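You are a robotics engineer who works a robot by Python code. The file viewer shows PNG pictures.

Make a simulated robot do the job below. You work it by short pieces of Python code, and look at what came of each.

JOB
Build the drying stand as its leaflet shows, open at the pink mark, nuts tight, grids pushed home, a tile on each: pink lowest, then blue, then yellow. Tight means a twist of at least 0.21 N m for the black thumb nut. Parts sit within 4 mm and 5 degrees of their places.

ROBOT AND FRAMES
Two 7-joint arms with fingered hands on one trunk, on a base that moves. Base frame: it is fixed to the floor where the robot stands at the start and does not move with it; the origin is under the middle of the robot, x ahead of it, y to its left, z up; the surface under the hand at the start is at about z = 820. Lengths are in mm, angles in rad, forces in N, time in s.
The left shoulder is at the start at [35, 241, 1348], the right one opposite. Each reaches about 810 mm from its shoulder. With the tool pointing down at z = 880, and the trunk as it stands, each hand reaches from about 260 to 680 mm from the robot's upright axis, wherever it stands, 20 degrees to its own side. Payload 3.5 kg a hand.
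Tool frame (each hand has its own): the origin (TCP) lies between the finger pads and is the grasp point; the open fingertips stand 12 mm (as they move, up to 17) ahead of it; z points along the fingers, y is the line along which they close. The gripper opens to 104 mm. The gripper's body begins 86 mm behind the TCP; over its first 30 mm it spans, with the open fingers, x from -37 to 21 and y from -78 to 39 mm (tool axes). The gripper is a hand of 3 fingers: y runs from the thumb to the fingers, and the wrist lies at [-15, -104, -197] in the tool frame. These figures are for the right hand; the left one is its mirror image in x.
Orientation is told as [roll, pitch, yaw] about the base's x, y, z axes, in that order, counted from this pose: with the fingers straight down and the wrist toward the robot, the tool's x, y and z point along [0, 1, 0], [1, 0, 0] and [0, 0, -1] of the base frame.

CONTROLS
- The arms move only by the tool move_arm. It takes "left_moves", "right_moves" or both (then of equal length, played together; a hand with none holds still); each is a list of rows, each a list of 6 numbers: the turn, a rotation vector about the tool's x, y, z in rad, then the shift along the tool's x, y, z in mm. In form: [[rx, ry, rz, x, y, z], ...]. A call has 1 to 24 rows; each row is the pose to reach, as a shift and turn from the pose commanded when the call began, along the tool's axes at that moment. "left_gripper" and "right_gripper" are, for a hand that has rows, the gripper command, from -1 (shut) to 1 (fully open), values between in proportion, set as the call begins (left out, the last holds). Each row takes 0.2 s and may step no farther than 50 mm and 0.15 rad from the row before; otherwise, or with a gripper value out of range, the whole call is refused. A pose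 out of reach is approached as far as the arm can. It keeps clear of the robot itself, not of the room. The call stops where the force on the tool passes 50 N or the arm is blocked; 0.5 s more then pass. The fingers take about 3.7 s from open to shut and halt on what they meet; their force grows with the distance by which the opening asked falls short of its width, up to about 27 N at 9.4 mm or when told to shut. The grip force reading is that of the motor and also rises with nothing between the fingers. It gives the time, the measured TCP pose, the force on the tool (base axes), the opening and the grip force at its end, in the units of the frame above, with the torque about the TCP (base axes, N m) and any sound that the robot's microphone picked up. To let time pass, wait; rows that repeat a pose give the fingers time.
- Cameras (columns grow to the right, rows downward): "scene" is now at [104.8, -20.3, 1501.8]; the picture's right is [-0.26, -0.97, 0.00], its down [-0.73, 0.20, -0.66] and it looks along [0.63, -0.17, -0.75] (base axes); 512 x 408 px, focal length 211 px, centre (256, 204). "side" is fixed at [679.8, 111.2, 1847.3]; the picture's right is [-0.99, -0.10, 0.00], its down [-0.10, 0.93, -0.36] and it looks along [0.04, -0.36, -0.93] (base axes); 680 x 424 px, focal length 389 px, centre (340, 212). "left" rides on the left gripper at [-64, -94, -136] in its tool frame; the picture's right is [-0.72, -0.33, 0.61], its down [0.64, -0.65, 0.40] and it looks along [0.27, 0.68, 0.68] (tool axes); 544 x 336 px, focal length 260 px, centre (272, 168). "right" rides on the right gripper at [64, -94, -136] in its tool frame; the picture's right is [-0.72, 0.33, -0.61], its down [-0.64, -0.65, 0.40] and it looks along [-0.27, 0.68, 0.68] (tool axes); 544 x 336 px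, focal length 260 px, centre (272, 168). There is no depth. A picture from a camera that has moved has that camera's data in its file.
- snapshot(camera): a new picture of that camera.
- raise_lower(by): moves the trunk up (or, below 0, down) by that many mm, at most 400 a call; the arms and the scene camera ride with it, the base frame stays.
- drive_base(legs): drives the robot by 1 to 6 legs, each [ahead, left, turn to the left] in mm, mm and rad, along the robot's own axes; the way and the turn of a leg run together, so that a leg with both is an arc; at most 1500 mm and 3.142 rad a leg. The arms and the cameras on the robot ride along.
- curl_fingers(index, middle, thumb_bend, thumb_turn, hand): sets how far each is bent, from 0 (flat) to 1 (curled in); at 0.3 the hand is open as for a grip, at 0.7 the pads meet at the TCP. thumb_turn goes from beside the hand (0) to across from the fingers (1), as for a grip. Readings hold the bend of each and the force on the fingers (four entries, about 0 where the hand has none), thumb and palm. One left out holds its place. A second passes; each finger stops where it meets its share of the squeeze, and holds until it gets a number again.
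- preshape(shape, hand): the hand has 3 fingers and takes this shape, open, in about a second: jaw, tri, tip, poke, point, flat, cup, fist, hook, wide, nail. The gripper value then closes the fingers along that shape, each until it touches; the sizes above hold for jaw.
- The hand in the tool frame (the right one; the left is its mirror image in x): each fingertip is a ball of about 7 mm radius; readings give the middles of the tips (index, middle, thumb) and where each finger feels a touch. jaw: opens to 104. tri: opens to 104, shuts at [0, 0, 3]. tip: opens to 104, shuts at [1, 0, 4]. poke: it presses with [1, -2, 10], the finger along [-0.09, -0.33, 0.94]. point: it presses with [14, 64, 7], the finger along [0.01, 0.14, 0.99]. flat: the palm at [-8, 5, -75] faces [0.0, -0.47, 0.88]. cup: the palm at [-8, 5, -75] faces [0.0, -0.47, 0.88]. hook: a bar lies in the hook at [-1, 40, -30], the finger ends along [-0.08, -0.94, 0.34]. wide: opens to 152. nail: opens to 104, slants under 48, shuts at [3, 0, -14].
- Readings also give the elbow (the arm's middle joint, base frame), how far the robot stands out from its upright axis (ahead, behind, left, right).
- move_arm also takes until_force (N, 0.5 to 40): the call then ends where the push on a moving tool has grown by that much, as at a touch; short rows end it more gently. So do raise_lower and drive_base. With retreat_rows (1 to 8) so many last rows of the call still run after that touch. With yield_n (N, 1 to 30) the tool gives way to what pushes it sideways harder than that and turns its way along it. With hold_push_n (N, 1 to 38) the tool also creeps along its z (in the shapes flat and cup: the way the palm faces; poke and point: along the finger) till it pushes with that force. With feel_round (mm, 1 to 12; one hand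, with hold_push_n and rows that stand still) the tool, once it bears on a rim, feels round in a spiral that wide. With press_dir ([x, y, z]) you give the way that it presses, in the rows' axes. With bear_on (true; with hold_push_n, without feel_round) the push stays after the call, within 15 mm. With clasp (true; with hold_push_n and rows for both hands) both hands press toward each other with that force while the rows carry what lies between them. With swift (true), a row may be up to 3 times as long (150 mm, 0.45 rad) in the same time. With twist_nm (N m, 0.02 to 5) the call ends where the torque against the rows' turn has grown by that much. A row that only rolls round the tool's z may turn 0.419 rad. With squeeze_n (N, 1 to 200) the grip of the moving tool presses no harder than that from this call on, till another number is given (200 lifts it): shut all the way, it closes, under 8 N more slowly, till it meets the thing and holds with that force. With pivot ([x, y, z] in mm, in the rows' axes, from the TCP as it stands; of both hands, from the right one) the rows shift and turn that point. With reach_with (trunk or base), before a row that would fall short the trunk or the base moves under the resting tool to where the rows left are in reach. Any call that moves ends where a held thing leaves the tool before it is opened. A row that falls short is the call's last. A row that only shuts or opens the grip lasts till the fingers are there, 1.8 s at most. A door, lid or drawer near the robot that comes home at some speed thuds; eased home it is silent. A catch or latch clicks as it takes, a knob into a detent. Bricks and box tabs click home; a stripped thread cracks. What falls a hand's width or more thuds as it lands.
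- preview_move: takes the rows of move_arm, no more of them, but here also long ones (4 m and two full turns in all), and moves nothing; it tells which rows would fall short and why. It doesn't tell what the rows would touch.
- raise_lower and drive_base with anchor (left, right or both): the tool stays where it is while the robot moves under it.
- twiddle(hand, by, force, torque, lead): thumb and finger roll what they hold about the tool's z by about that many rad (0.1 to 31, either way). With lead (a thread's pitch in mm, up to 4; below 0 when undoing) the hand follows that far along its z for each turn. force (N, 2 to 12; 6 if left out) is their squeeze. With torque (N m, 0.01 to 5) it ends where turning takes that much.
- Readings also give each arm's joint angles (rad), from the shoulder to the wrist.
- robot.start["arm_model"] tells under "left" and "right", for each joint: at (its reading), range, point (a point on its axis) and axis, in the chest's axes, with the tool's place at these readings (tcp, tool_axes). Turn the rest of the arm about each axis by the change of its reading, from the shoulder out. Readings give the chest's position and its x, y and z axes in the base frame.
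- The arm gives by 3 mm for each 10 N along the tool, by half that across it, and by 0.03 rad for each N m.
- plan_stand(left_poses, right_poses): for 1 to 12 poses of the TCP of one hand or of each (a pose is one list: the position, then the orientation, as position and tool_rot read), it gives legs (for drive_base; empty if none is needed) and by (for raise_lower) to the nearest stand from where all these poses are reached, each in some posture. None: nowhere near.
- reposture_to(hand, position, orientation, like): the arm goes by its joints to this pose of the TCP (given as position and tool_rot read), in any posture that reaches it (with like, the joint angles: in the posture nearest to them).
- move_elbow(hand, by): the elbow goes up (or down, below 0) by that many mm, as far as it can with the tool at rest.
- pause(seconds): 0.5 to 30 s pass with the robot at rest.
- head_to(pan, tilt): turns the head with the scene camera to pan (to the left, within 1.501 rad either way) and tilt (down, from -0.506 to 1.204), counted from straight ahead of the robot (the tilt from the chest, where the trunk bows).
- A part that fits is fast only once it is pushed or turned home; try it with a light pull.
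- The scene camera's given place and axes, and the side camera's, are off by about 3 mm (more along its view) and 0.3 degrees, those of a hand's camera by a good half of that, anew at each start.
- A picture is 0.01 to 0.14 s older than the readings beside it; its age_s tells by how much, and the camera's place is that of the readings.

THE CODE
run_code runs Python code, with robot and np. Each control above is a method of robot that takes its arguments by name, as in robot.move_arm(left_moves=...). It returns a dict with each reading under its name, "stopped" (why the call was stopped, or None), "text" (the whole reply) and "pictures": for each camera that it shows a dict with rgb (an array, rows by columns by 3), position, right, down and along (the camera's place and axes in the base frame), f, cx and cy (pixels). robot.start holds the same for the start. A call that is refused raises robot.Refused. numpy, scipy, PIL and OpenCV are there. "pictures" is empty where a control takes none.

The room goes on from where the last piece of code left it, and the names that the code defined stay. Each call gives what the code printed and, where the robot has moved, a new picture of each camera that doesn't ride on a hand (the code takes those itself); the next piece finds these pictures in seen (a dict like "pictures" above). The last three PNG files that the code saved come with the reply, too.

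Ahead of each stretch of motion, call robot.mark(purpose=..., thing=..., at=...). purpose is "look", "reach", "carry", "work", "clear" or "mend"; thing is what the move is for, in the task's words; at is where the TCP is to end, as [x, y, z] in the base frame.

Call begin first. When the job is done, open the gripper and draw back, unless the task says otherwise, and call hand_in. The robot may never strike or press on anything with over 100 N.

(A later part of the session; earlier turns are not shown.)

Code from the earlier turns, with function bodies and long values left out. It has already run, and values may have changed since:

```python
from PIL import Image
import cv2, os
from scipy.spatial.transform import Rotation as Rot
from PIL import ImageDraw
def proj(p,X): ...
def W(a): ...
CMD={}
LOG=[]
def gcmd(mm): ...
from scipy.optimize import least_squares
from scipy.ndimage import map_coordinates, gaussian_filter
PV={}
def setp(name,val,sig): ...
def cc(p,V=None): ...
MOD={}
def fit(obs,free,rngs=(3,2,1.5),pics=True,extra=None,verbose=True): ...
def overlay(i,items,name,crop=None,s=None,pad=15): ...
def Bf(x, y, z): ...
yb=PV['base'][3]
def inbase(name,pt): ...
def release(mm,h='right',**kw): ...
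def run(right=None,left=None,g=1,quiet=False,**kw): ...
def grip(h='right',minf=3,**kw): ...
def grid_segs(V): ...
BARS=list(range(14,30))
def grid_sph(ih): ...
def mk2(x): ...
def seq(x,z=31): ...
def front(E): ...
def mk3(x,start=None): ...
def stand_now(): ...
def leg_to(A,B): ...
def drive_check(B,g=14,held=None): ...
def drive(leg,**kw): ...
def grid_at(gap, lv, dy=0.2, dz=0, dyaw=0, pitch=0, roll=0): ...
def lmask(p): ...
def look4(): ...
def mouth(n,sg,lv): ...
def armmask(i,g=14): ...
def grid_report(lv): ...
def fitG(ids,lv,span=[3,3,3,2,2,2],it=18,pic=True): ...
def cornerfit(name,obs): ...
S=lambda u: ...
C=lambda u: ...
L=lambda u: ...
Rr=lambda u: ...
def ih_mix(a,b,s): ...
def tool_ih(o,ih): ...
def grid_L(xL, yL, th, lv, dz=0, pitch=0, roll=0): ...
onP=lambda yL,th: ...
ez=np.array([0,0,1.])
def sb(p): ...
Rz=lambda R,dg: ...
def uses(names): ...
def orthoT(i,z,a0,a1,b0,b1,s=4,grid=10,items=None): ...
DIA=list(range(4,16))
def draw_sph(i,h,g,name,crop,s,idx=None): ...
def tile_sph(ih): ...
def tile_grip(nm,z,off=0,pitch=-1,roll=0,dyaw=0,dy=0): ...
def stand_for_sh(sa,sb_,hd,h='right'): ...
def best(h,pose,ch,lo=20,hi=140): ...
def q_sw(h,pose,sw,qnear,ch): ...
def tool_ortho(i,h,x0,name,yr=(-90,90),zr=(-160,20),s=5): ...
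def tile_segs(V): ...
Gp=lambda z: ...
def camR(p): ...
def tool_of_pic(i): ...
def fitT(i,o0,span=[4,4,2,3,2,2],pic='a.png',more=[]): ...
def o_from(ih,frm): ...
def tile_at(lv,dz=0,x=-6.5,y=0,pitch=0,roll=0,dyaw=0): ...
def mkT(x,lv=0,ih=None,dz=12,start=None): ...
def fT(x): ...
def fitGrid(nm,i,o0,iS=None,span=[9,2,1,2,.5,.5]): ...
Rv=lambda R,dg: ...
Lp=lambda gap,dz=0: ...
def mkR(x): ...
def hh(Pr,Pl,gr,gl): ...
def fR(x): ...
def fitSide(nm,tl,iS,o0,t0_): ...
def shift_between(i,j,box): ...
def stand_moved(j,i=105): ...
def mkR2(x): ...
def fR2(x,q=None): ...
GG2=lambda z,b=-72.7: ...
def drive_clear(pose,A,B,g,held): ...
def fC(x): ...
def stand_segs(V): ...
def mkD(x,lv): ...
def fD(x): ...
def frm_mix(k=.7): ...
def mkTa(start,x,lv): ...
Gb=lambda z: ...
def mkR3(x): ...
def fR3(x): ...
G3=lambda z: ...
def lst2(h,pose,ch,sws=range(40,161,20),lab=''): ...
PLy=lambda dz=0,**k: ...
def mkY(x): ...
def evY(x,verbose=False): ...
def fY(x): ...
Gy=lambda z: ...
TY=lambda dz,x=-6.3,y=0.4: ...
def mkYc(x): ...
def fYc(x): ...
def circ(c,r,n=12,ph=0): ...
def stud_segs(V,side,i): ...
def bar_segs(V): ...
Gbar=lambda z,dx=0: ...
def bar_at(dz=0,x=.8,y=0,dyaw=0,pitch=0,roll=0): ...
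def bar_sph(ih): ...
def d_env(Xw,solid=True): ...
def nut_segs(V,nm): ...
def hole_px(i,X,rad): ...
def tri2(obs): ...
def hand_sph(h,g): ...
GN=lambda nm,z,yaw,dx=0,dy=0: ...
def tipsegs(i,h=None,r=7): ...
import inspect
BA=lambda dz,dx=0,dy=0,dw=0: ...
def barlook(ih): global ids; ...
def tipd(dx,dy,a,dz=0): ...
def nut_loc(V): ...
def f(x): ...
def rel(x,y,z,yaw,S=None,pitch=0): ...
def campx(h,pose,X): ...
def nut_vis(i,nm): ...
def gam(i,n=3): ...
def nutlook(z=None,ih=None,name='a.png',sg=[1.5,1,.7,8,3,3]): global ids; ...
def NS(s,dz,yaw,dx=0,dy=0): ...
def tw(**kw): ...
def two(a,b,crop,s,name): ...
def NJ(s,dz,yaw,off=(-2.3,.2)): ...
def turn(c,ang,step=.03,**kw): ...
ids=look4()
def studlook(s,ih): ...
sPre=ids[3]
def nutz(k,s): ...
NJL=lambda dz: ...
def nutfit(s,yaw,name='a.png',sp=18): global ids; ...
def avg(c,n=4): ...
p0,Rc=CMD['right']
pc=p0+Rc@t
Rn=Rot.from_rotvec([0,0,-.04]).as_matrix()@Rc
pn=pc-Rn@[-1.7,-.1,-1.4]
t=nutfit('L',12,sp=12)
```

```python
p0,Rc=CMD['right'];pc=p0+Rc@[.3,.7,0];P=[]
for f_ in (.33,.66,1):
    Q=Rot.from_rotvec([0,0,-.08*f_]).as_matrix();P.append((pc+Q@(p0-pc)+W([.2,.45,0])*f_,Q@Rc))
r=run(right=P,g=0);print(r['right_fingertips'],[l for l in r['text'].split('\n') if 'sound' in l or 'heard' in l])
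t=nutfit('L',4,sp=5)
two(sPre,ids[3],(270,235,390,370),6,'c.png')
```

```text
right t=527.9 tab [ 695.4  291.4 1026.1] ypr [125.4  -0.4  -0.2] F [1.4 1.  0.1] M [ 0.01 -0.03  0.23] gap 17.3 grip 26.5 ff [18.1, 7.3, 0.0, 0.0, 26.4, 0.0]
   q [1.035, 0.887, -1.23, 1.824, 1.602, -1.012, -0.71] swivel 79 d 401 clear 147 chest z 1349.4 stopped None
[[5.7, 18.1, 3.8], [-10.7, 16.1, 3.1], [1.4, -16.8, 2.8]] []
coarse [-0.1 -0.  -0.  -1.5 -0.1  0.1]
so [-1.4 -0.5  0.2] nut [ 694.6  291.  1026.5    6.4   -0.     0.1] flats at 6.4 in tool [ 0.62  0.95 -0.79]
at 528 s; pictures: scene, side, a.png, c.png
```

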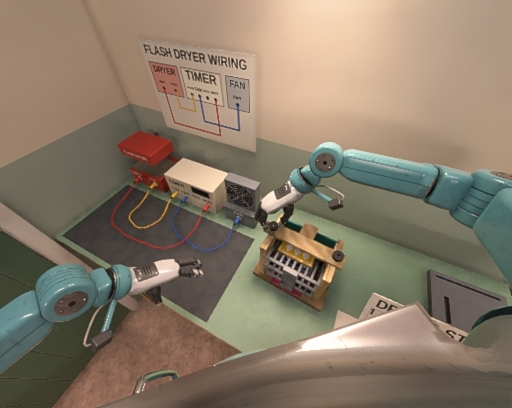

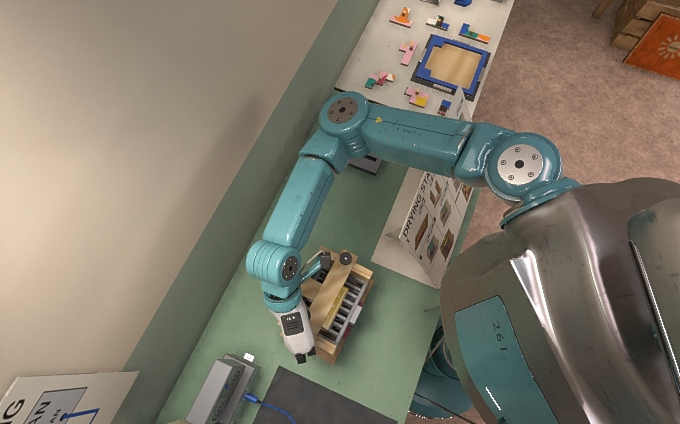

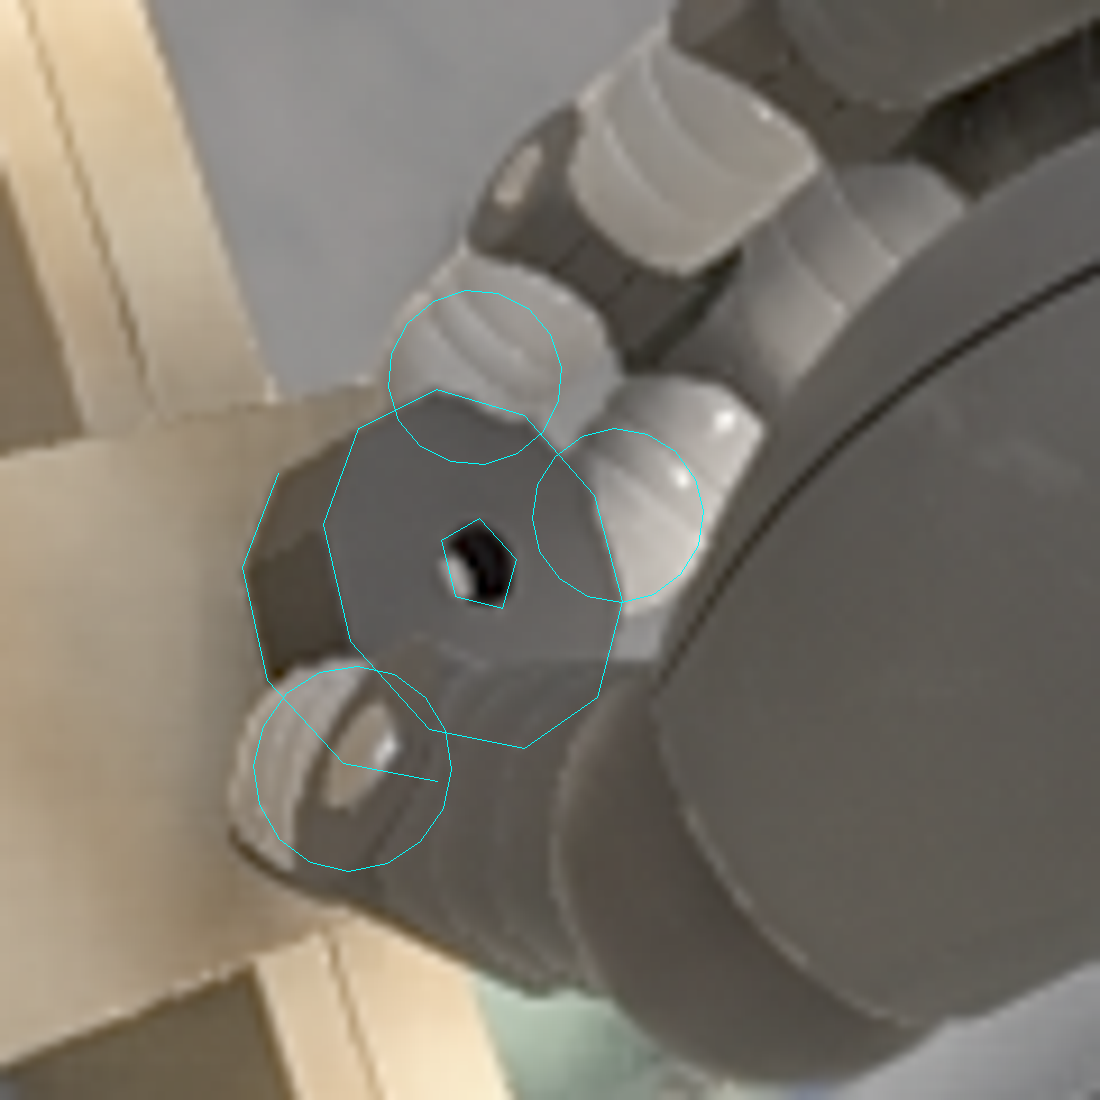

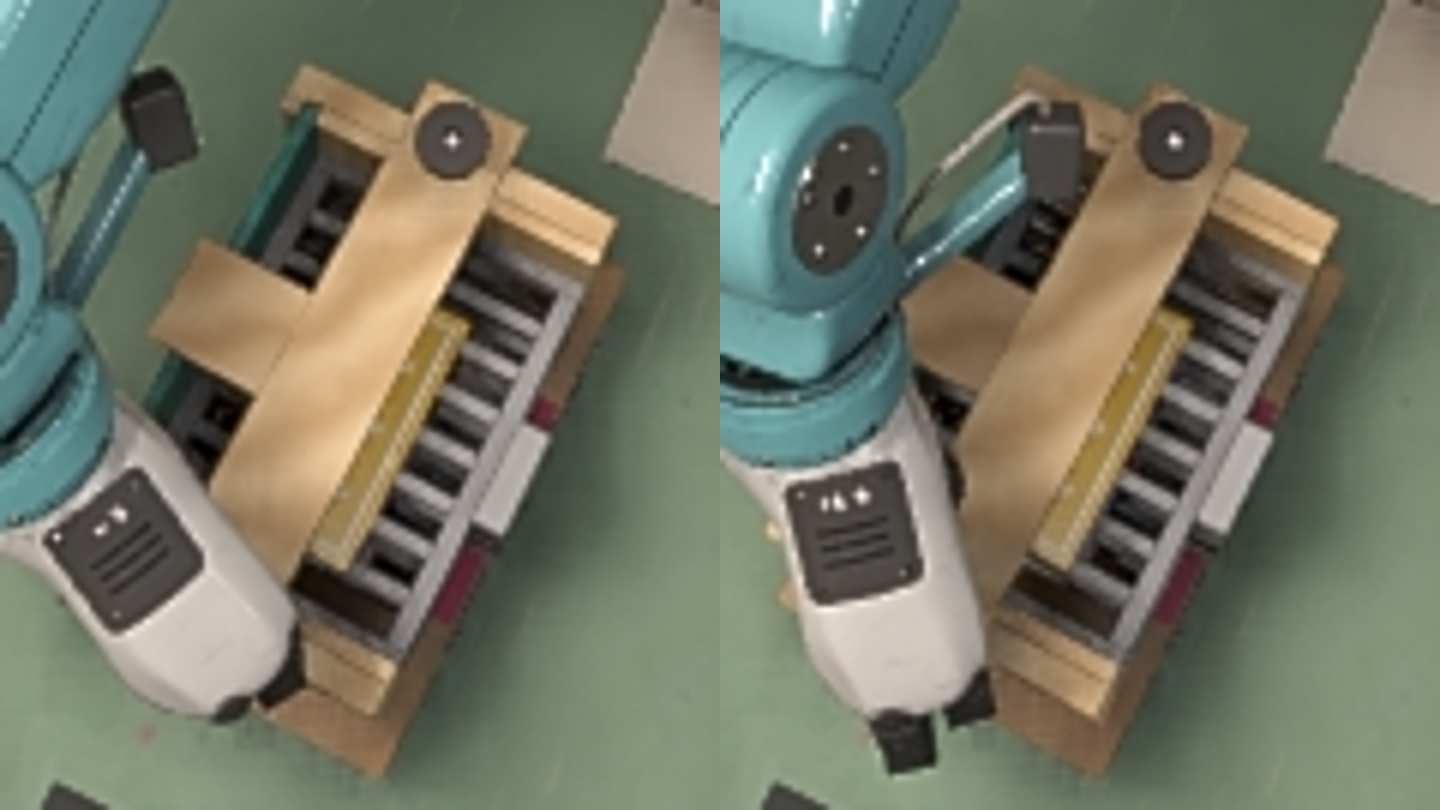

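```python
sides=[k for k in range(400,len(LOG)) if LOG[k]['cam']=='side'];print(sides)
def shift(a,b,c,rad=7):
    A=LOG[a]['rgb'].astype(np.float32);B=LOG[b]['rgb'].astype(np.float32);yy,xx=np.mgrid[-rad:rad+1,-rad:rad+1]
    f=lambda I:gaussian_filter((I[...,0]-I[...,1])/(I.sum(-1)+20),.6)
    A,B=f(A),f(B);a_=map_coordinates(A,[yy+c[1],xx+c[0]],order=1)
    return least_squares(lambda d:(map_coordinates(B,[yy+c[1]+d[1],xx+c[0]+d[0]],order=3)-a_).ravel()*100,[0.01,0.01],diff_step=None,x_scale=1,jac='3-point').x
q=cc(LOG[sides[-1]])
im=Image.new('RGB',(1400,700))
for n,k in enumerate([345,sides[-3],sides[-2],sides[-1]]):
    for m_,pt in enumerate([(-75,115,0),(-75,-115,0)]):
        u=proj(q,W(Bf(*pt))).astype(int);x0,y0=u[0]-20,u[1]-(24 if m_==0 else 16)
        t_=Image.fromarray(LOG[k]['rgb']).crop((x0,y0,x0+35,y0+35)).resize((350,350),Image.BICUBIC);d=ImageDraw.Draw(t_)
        for s in np.concatenate([MOD['base'](PV)[:4],MOD['sLf'](PV)[:4],MOD['sRf'](PV)[:4]]): d.line([tuple((proj(q,p)-[x0,y0])*10) for p in s],fill=(0,255,255))
        im.paste(t_,(350*n,350*m_))
im.save('a.png')
lefts=[k for k in range(400,len(LOG)) if LOG[k]['cam']=='left'];two(lefts[-3],lefts[-1],(205,0,385,170),4,'b.png')
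```

```text
[401, 405, 409, 413, 417, 421, 425, 429, 433, 437, 441, 445, 449]
at 528 s; pictures: a.png, b.png
```

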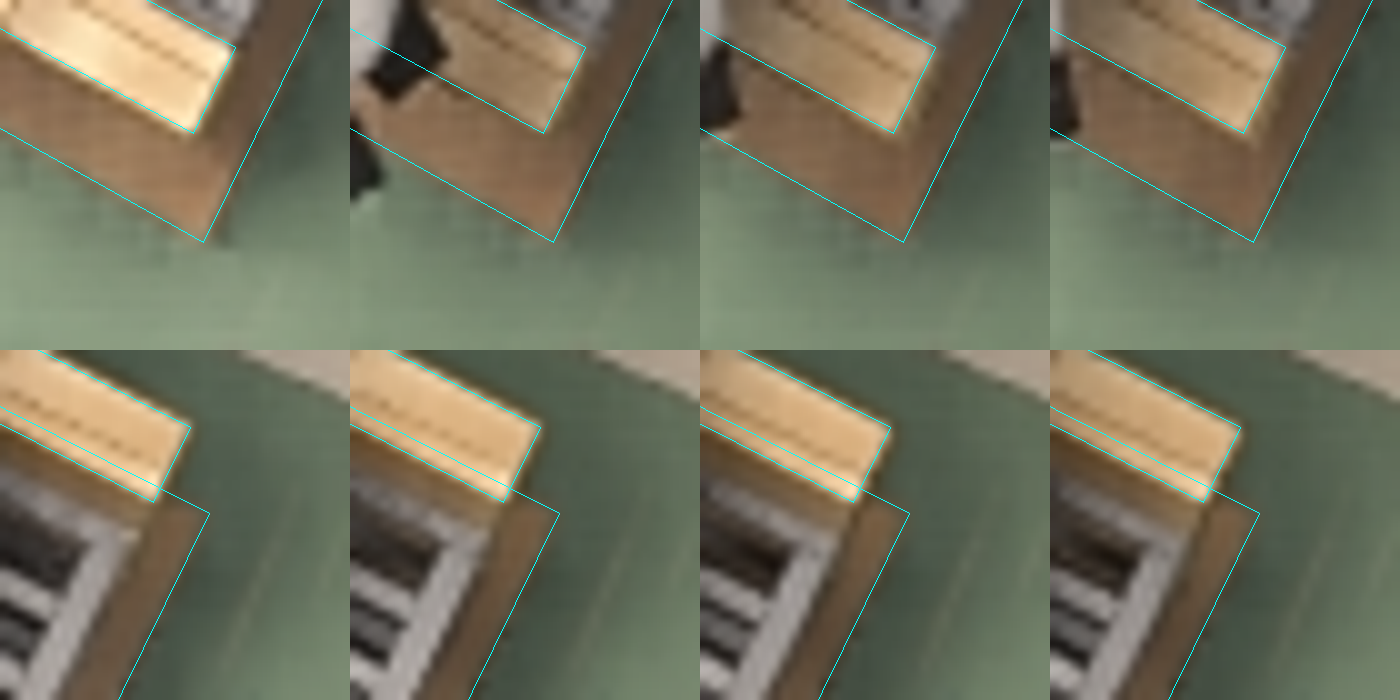

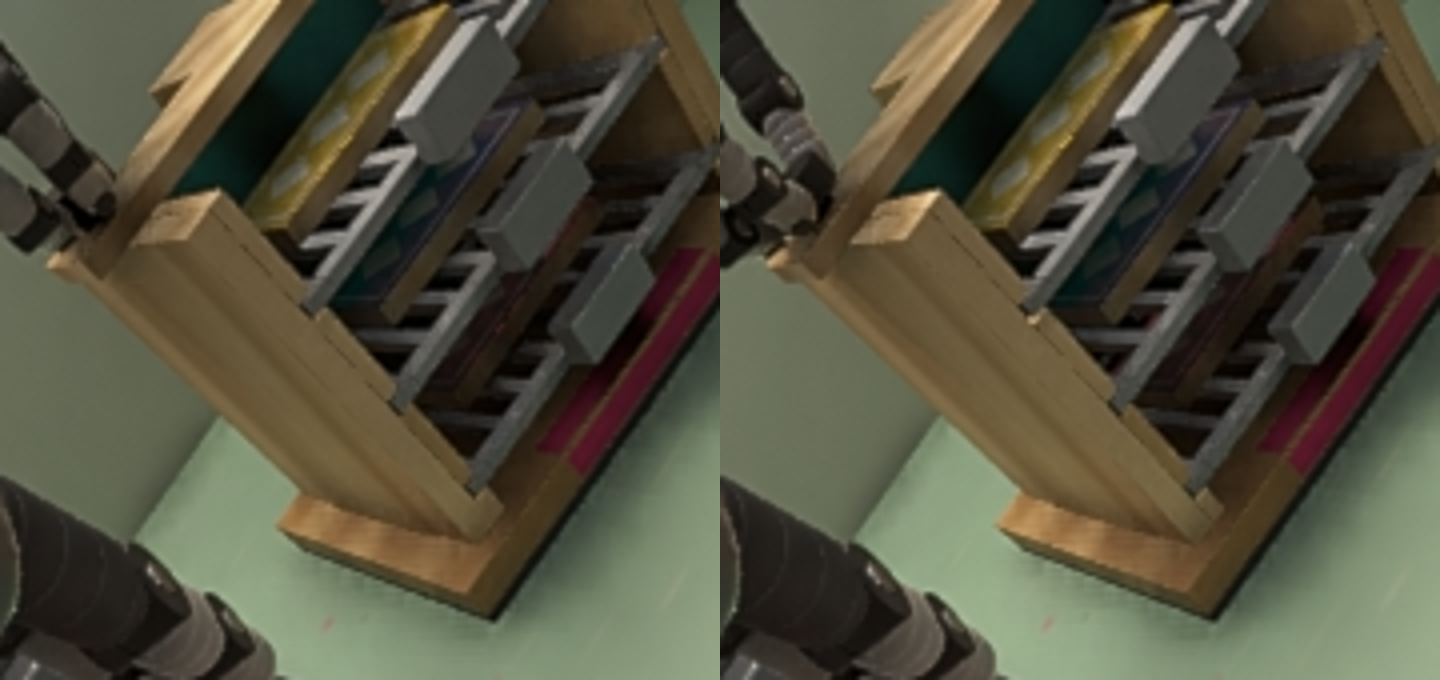

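```python
p0,Rc=CMD['right'];pc=p0+Rc@[.6,.9,0];P=[]
for f_ in (.33,.66,1):
    Q=Rot.from_rotvec([0,0,-.08*f_]).as_matrix();P.append((pc+Q@(p0-pc)+W([.4,.1,0])*f_,Q@Rc))
r=run(right=P,g=0);print(r['right_fingertips'],[l for l in r['text'].split('\n') if 'sound' in l or 'heard' in l])
t=nutfit('L',4,sp=5)
```

```text
off by [-0.27  -2.086 -0.568]
right t=528.9 tab [ 694.9  289.9 1025.8] ypr [120.9  -0.4  -0.2] F [0.2 0.1 0.6] M [-0.01  0.02  0.3 ] gap 17.4 grip 26.0 ff [17.9, 9.0, 0.0, 0.0, 27.4, 0.0]
   q [1.025, 0.906, -1.232, 1.864, 1.543, -0.976, -0.602] swivel 79 d 392 clear 147 chest z 1349.4 stopped None
[[4.6, 18.3, 3.8], [-11.2, 16.3, 4.3], [-0.4, -17.8, 3.5]] []
coarse [ 0.1 -0.1  0.1 -4.1 -0.   0. ]
so [-1.8  0.3  0.5] nut [ 694.2  291.6 1026.9    7.4   -0.     0.1] flats at 7.4 in tool [-0.52  0.92 -0.89]
at 529 s; pictures: scene, side, a.png
```

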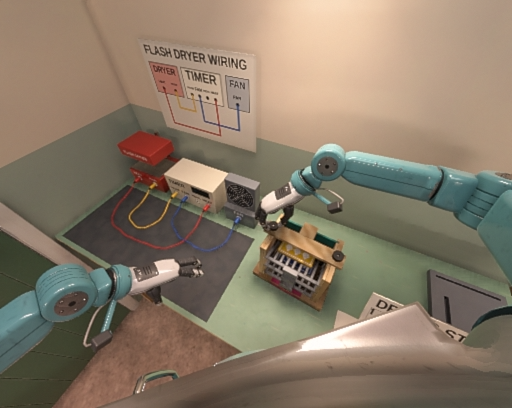

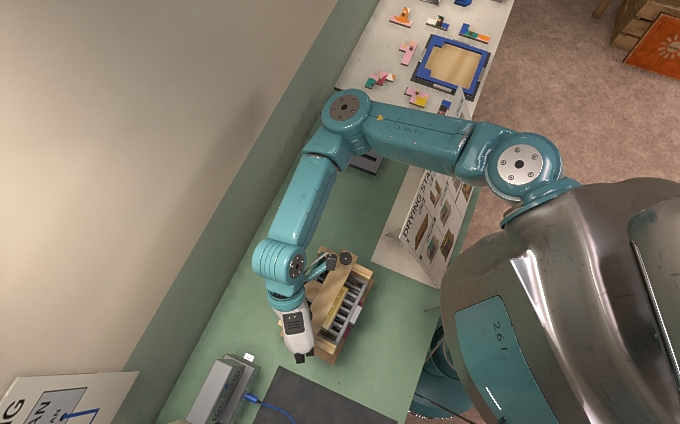

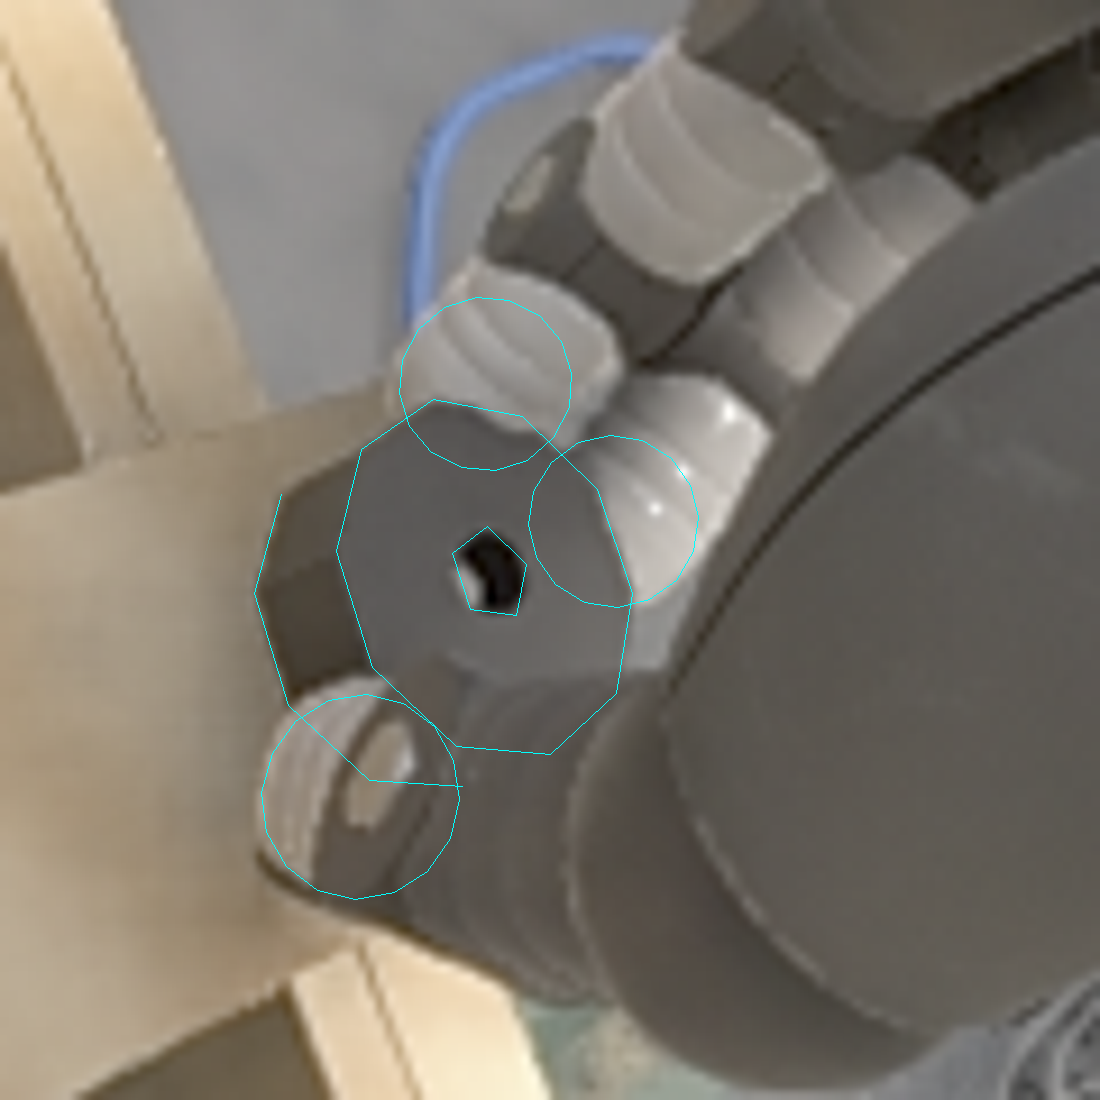

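```python
robot.mark(purpose='clear',thing='black thumb nut',at=[round(float(x)) for x in CMD['right'][0]+ez*60])
r=release(44,'right')
ids=look4();idsE=ids
for n in ('gA','gB','gC','pink','blue','yellow'): print(n,np.round(PV[n],2),np.round(inbase(n,[0,0,0]),1))
print([k for k in PV if k.endswith('_d')],[PV[k] for k in PV if k.endswith('_d')])
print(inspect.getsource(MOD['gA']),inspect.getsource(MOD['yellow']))
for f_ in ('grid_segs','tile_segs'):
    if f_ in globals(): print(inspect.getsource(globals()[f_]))
print(DIA,BARS)
overlay(ids[1],[('gA',[0,1]),('gB',[0,1]),('gC',[0,1]),('pink',[0,1,2,3]),('blue',[0,1,2,3]),('yellow',[0,1,2,3]),('sLf',[0,1,2,4,5,8]),('sRf',[4,5]),('base',[0,1,2,3])],'a.png',crop=(205,0,400,170))
```

```text
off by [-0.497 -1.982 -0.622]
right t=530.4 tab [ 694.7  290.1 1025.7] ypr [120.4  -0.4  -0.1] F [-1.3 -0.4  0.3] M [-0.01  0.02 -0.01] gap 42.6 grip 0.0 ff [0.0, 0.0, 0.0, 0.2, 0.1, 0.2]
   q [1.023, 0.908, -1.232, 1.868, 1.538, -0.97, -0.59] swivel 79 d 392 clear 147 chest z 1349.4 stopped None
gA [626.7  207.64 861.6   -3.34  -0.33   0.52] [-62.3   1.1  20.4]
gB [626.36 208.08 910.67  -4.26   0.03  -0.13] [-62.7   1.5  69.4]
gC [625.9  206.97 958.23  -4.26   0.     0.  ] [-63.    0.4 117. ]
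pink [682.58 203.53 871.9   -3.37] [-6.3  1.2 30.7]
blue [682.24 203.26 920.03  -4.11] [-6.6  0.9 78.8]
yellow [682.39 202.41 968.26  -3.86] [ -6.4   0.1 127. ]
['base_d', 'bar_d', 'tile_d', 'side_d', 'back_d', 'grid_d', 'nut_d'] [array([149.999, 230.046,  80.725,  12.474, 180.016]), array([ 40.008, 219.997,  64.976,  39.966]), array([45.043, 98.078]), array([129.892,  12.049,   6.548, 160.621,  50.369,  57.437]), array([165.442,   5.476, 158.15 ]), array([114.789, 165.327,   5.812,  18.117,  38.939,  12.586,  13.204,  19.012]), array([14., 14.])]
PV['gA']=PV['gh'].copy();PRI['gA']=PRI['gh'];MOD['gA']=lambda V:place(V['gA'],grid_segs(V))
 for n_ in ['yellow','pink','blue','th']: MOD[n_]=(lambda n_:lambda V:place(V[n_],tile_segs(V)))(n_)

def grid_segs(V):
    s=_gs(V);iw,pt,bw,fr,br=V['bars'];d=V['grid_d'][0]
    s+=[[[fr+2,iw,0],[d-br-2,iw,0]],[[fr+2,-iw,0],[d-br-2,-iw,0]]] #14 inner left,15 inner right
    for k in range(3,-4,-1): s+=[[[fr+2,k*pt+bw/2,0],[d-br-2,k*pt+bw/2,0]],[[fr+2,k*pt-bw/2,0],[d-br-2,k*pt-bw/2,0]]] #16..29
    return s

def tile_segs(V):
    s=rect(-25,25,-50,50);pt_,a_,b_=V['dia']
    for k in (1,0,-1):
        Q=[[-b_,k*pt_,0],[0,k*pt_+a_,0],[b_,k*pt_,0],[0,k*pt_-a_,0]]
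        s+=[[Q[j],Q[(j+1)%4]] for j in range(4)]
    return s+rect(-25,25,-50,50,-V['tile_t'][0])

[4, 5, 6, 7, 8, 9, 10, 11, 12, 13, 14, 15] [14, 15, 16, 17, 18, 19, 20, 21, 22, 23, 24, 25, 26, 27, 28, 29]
at 530 s; pictures: scene, side, a.png
```

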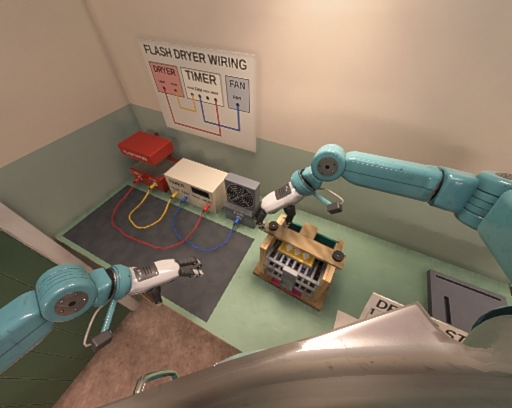

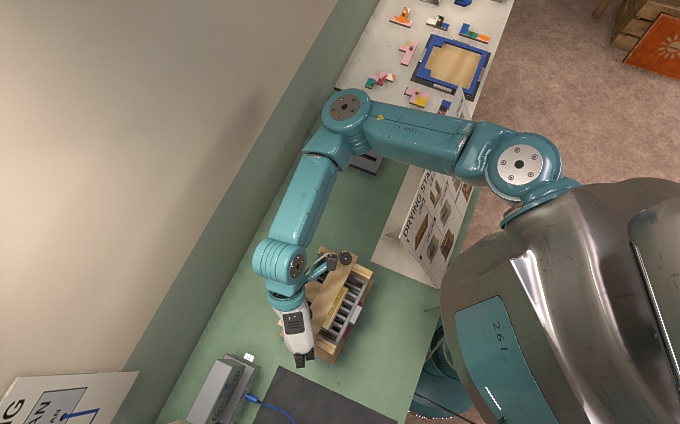

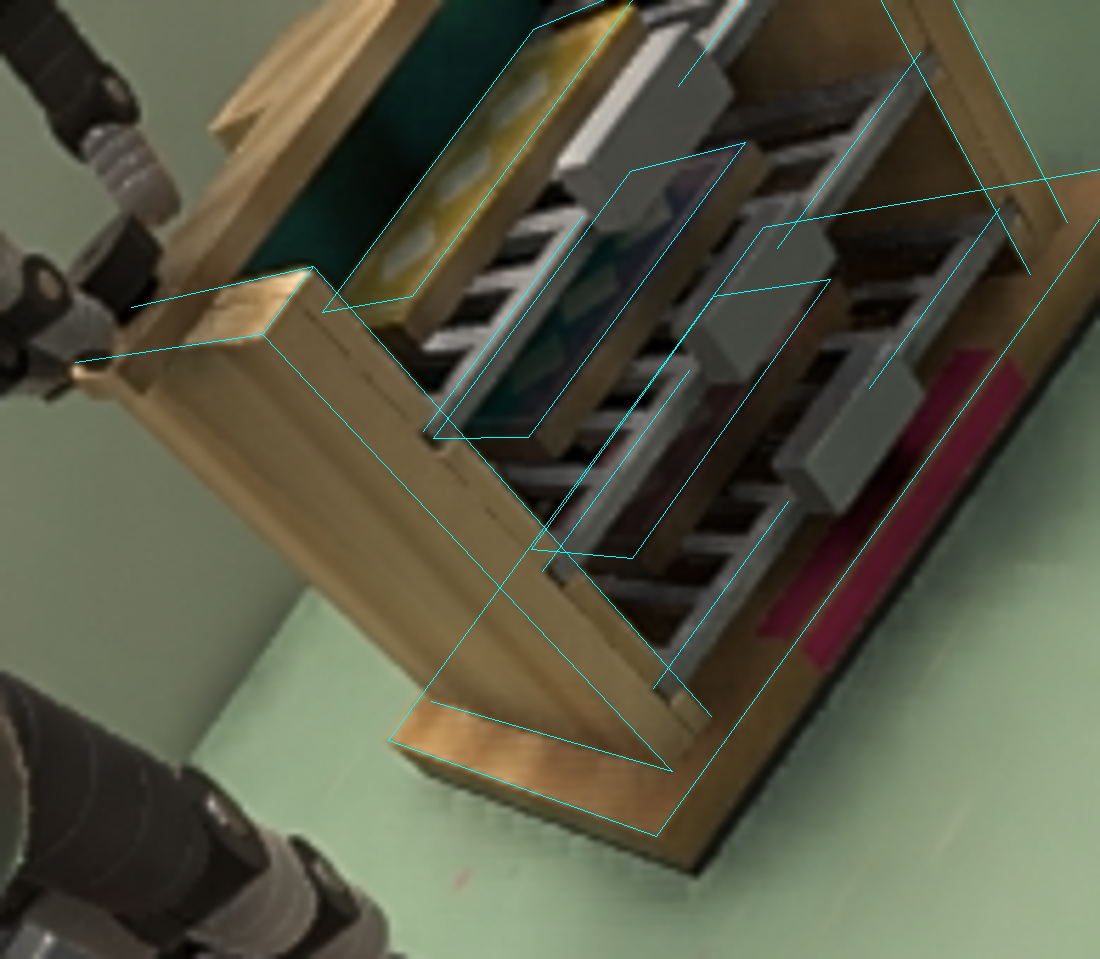

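```python
print(PV['tile_t'],PV['bars'],PV['back'] if 'back' in PV else None)
OLD={n:PV[n].copy() for n in ('gA','gB','gC','pink','blue','yellow')}
iR,iL,iC,iS=idsE
gam(iL,0)
overlay(iS,[('gC',[0,1,5,6,7,8,9]),('yellow',[0,1,2,3]),('sLf',[0,1,2]),('sRf',[0,1,2])],'a.png',crop=(305,255,385,365))
overlay(iC,[('gC',[0,1]),('gB',[0,1]),('gA',[0,1]),('yellow',list(range(16))),('sLf',[0,1,2,4]),('sRf',[0,1,2,4]),('base',[0,1,2,3])],'b.png',crop=(245,205,355,315))
overlay(iR,[('gC',[0,1,5,6,7,8,9]+BARS),('yellow',[0,1,2,3]),('sLf',[0,1,2,5]),('sRf',[0,1,2])],'c.png',crop=(0,130,280,336))
```

```text
[9.504] [69.904 18.006  5.797  8.     8.   ] [ 743.03   198.091 1000.214   -4.173   -0.129   -0.357]
at 530 s; pictures: a.png, b.png, c.png
```

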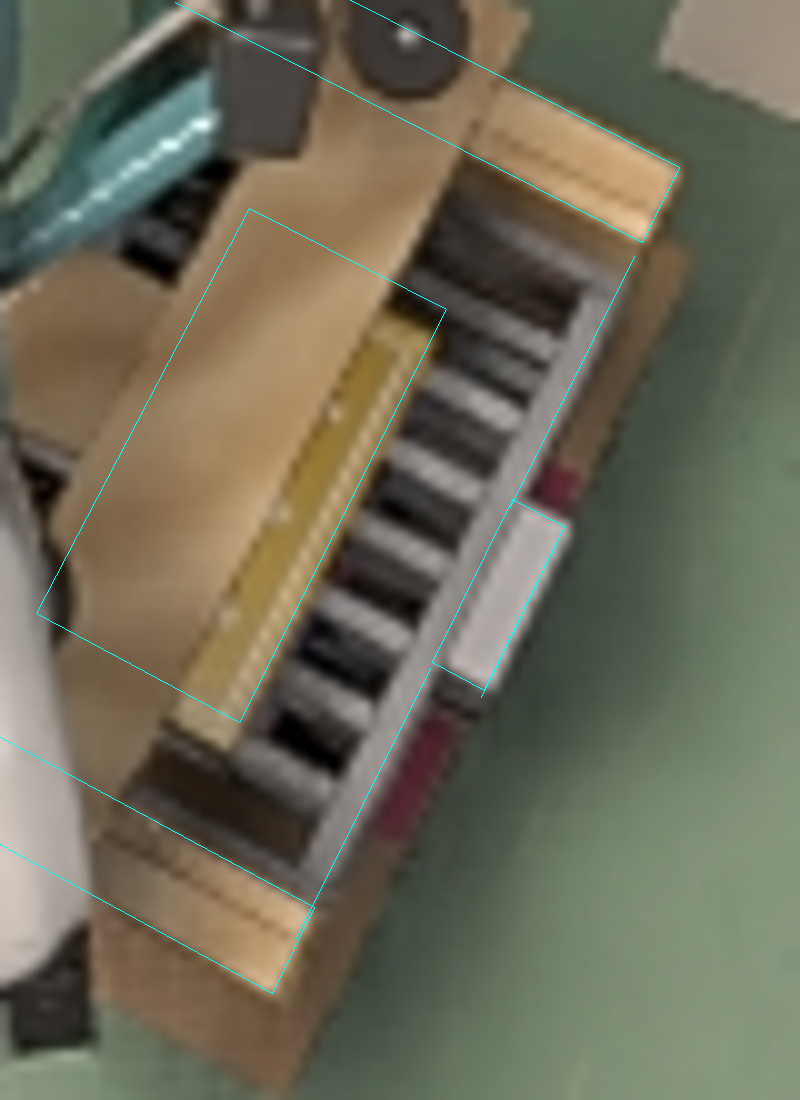

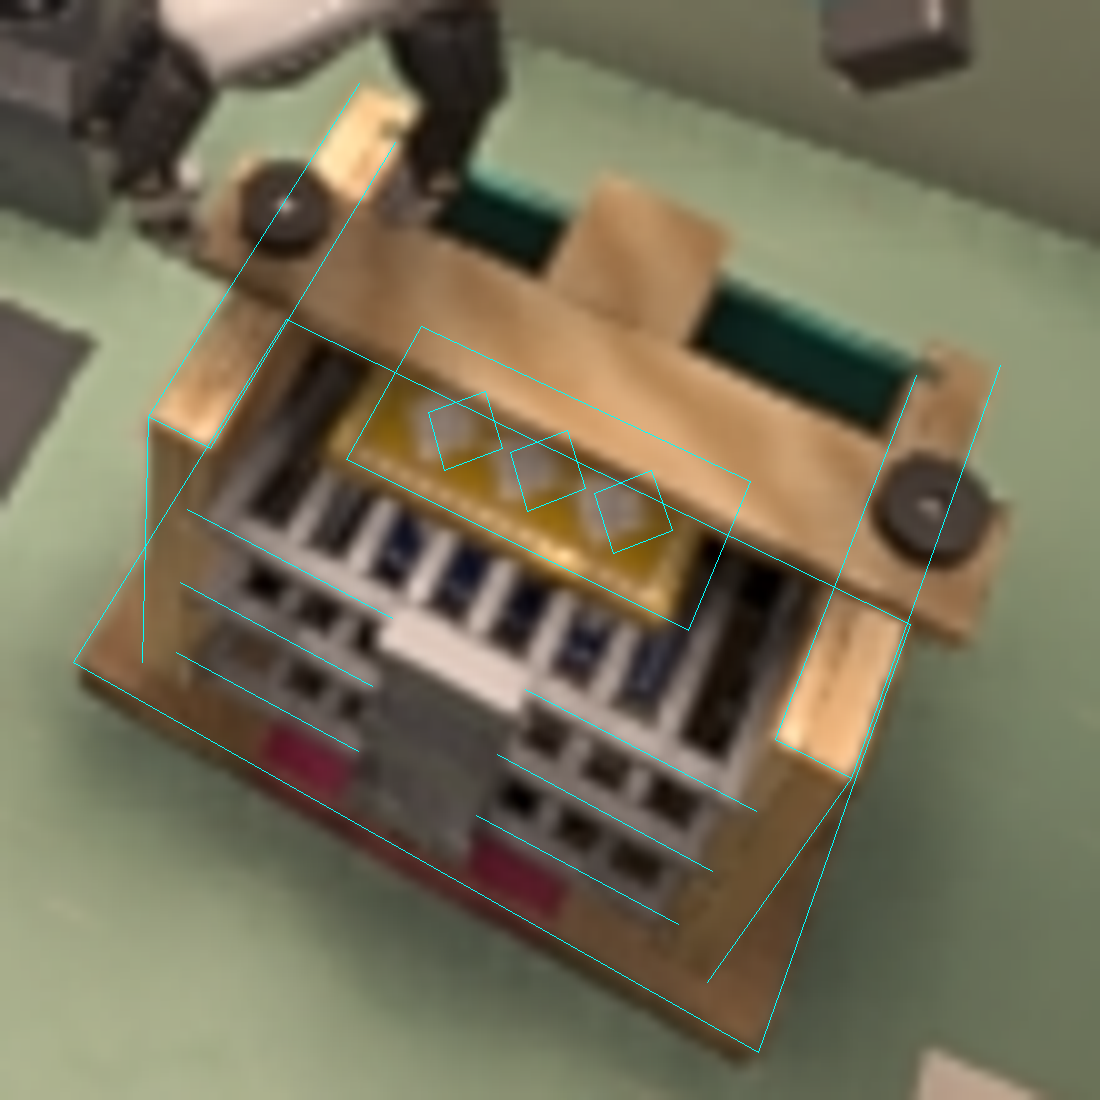

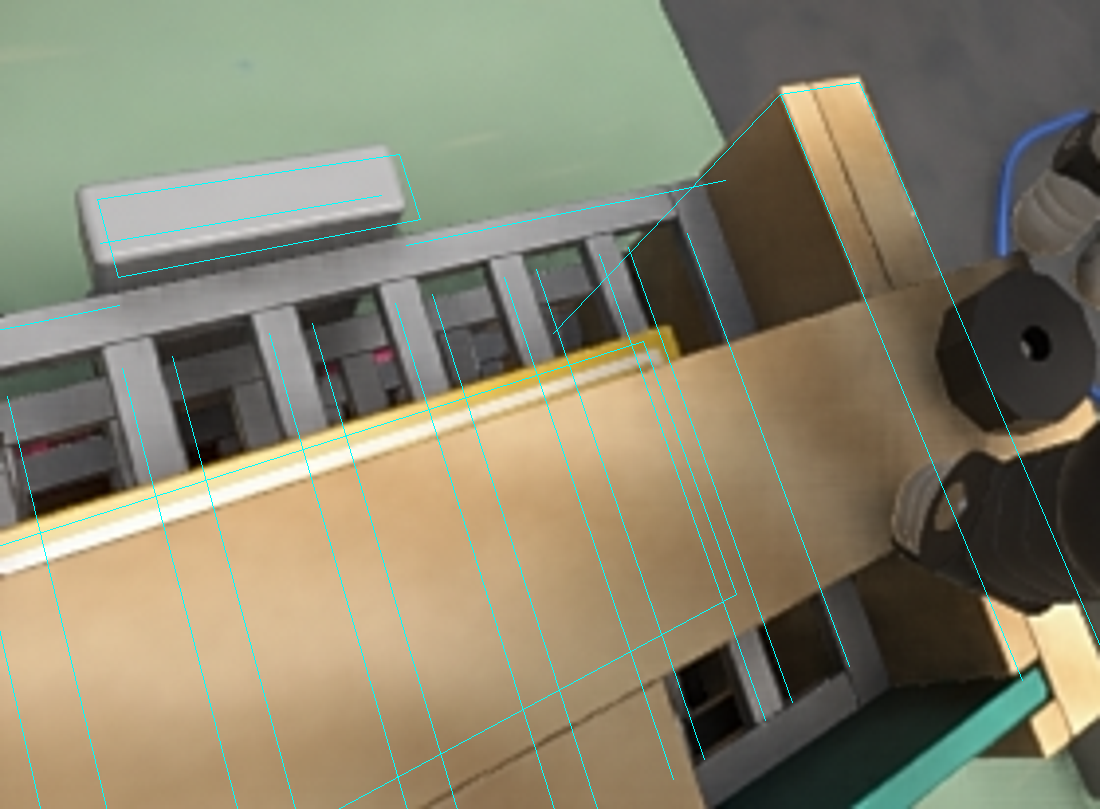

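```python
def polymask(k,keep):
    H_,W_=LOG[k]['rgb'].shape[:2];m=np.ones((H_,W_),np.uint8)
    for X in keep: cv2.fillPoly(m,[cv2.convexHull(proj(cc(LOG[k]),np.array([W(Bf(*x)) for x in X])).astype(np.int32))],0)
    return m
def fitall(idv,y0=None,useL=True,useR=True):
    iR,iL,iC,iS=idv
    for n in ('gA','gB','gC'): setp(n,PV[n],[3,3,.3,1,.3,.3])
    for n in ('pink','blue','yellow'): setp(n,PV[n],[4,6,.3,3])
    if y0 is not None: setp('yellow',[*Bf(*y0,127),yb],[4,6,.3,3])
    for k in (iS,iC):
        m=np.zeros(LOG[k]['rgb'].shape[:2],np.uint8);cv2.fillPoly(m,[cv2.convexHull(proj(cc(LOG[k]),np.array([W(Bf(x,y,z)) for x in (-22,22) for y in (-110,110) for z in (160,168)])).astype(np.int32))],1);LOG[k]['mask']=m
    ob=[(iS,'gC',[0,1,5,6,7,8]),(iS,'yellow',[0,1,3]),(iC,'yellow',DIA),(iC,'sLf',[0,1,2]),(iC,'sRf',[0,1,2]),(iC,'base',[0])]
    if useL: ob+=[(iL,g,[0,1,5,6,7,8,9,10,11,12]) for g in ('gA','gB','gC')]+[(iL,t_,[0,1,3,16]) for t_ in ('pink','blue','yellow')]+[(iL,'base',[0,1]),(iL,'sLf',[2,5]),(iL,'sRf',[4,5])]
    fit(ob,['gA','gB','gC','pink','blue','yellow'] if useL else ['gC','yellow'],rngs=(2,1.5,1),verbose=False)
    for n in ('gA','gB','gC','pink','blue','yellow'): print(n,np.round(inbase(n,[0,0,0]),1),'yaw %.1f'%(PV[n][3]-yb))
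    return ob
ob=fitall(idsE,(-7.5,6.5))
overlay(iL,[(m,k) for i_,m,k in ob if i_==iL],'a.png',crop=(235,0,400,160))
overlay(iS,[(m,k) for i_,m,k in ob if i_==iS],'b.png',crop=(305,255,385,365))
```

```text
gA [-63.8  -0.5  20.4] yaw 0.8
gB [-65.6   0.2  69.4] yaw -0.1
gC [-64.7  -0.6 117. ] yaw 0.0
pink [-7.3 -0.7 30.7] yaw 1.2
blue [-7.4 -0.7 78.8] yaw 1.0
yellow [ -7.5   6.2 126.9] yaw -0.0
at 530 s; pictures: a.png, b.png
```

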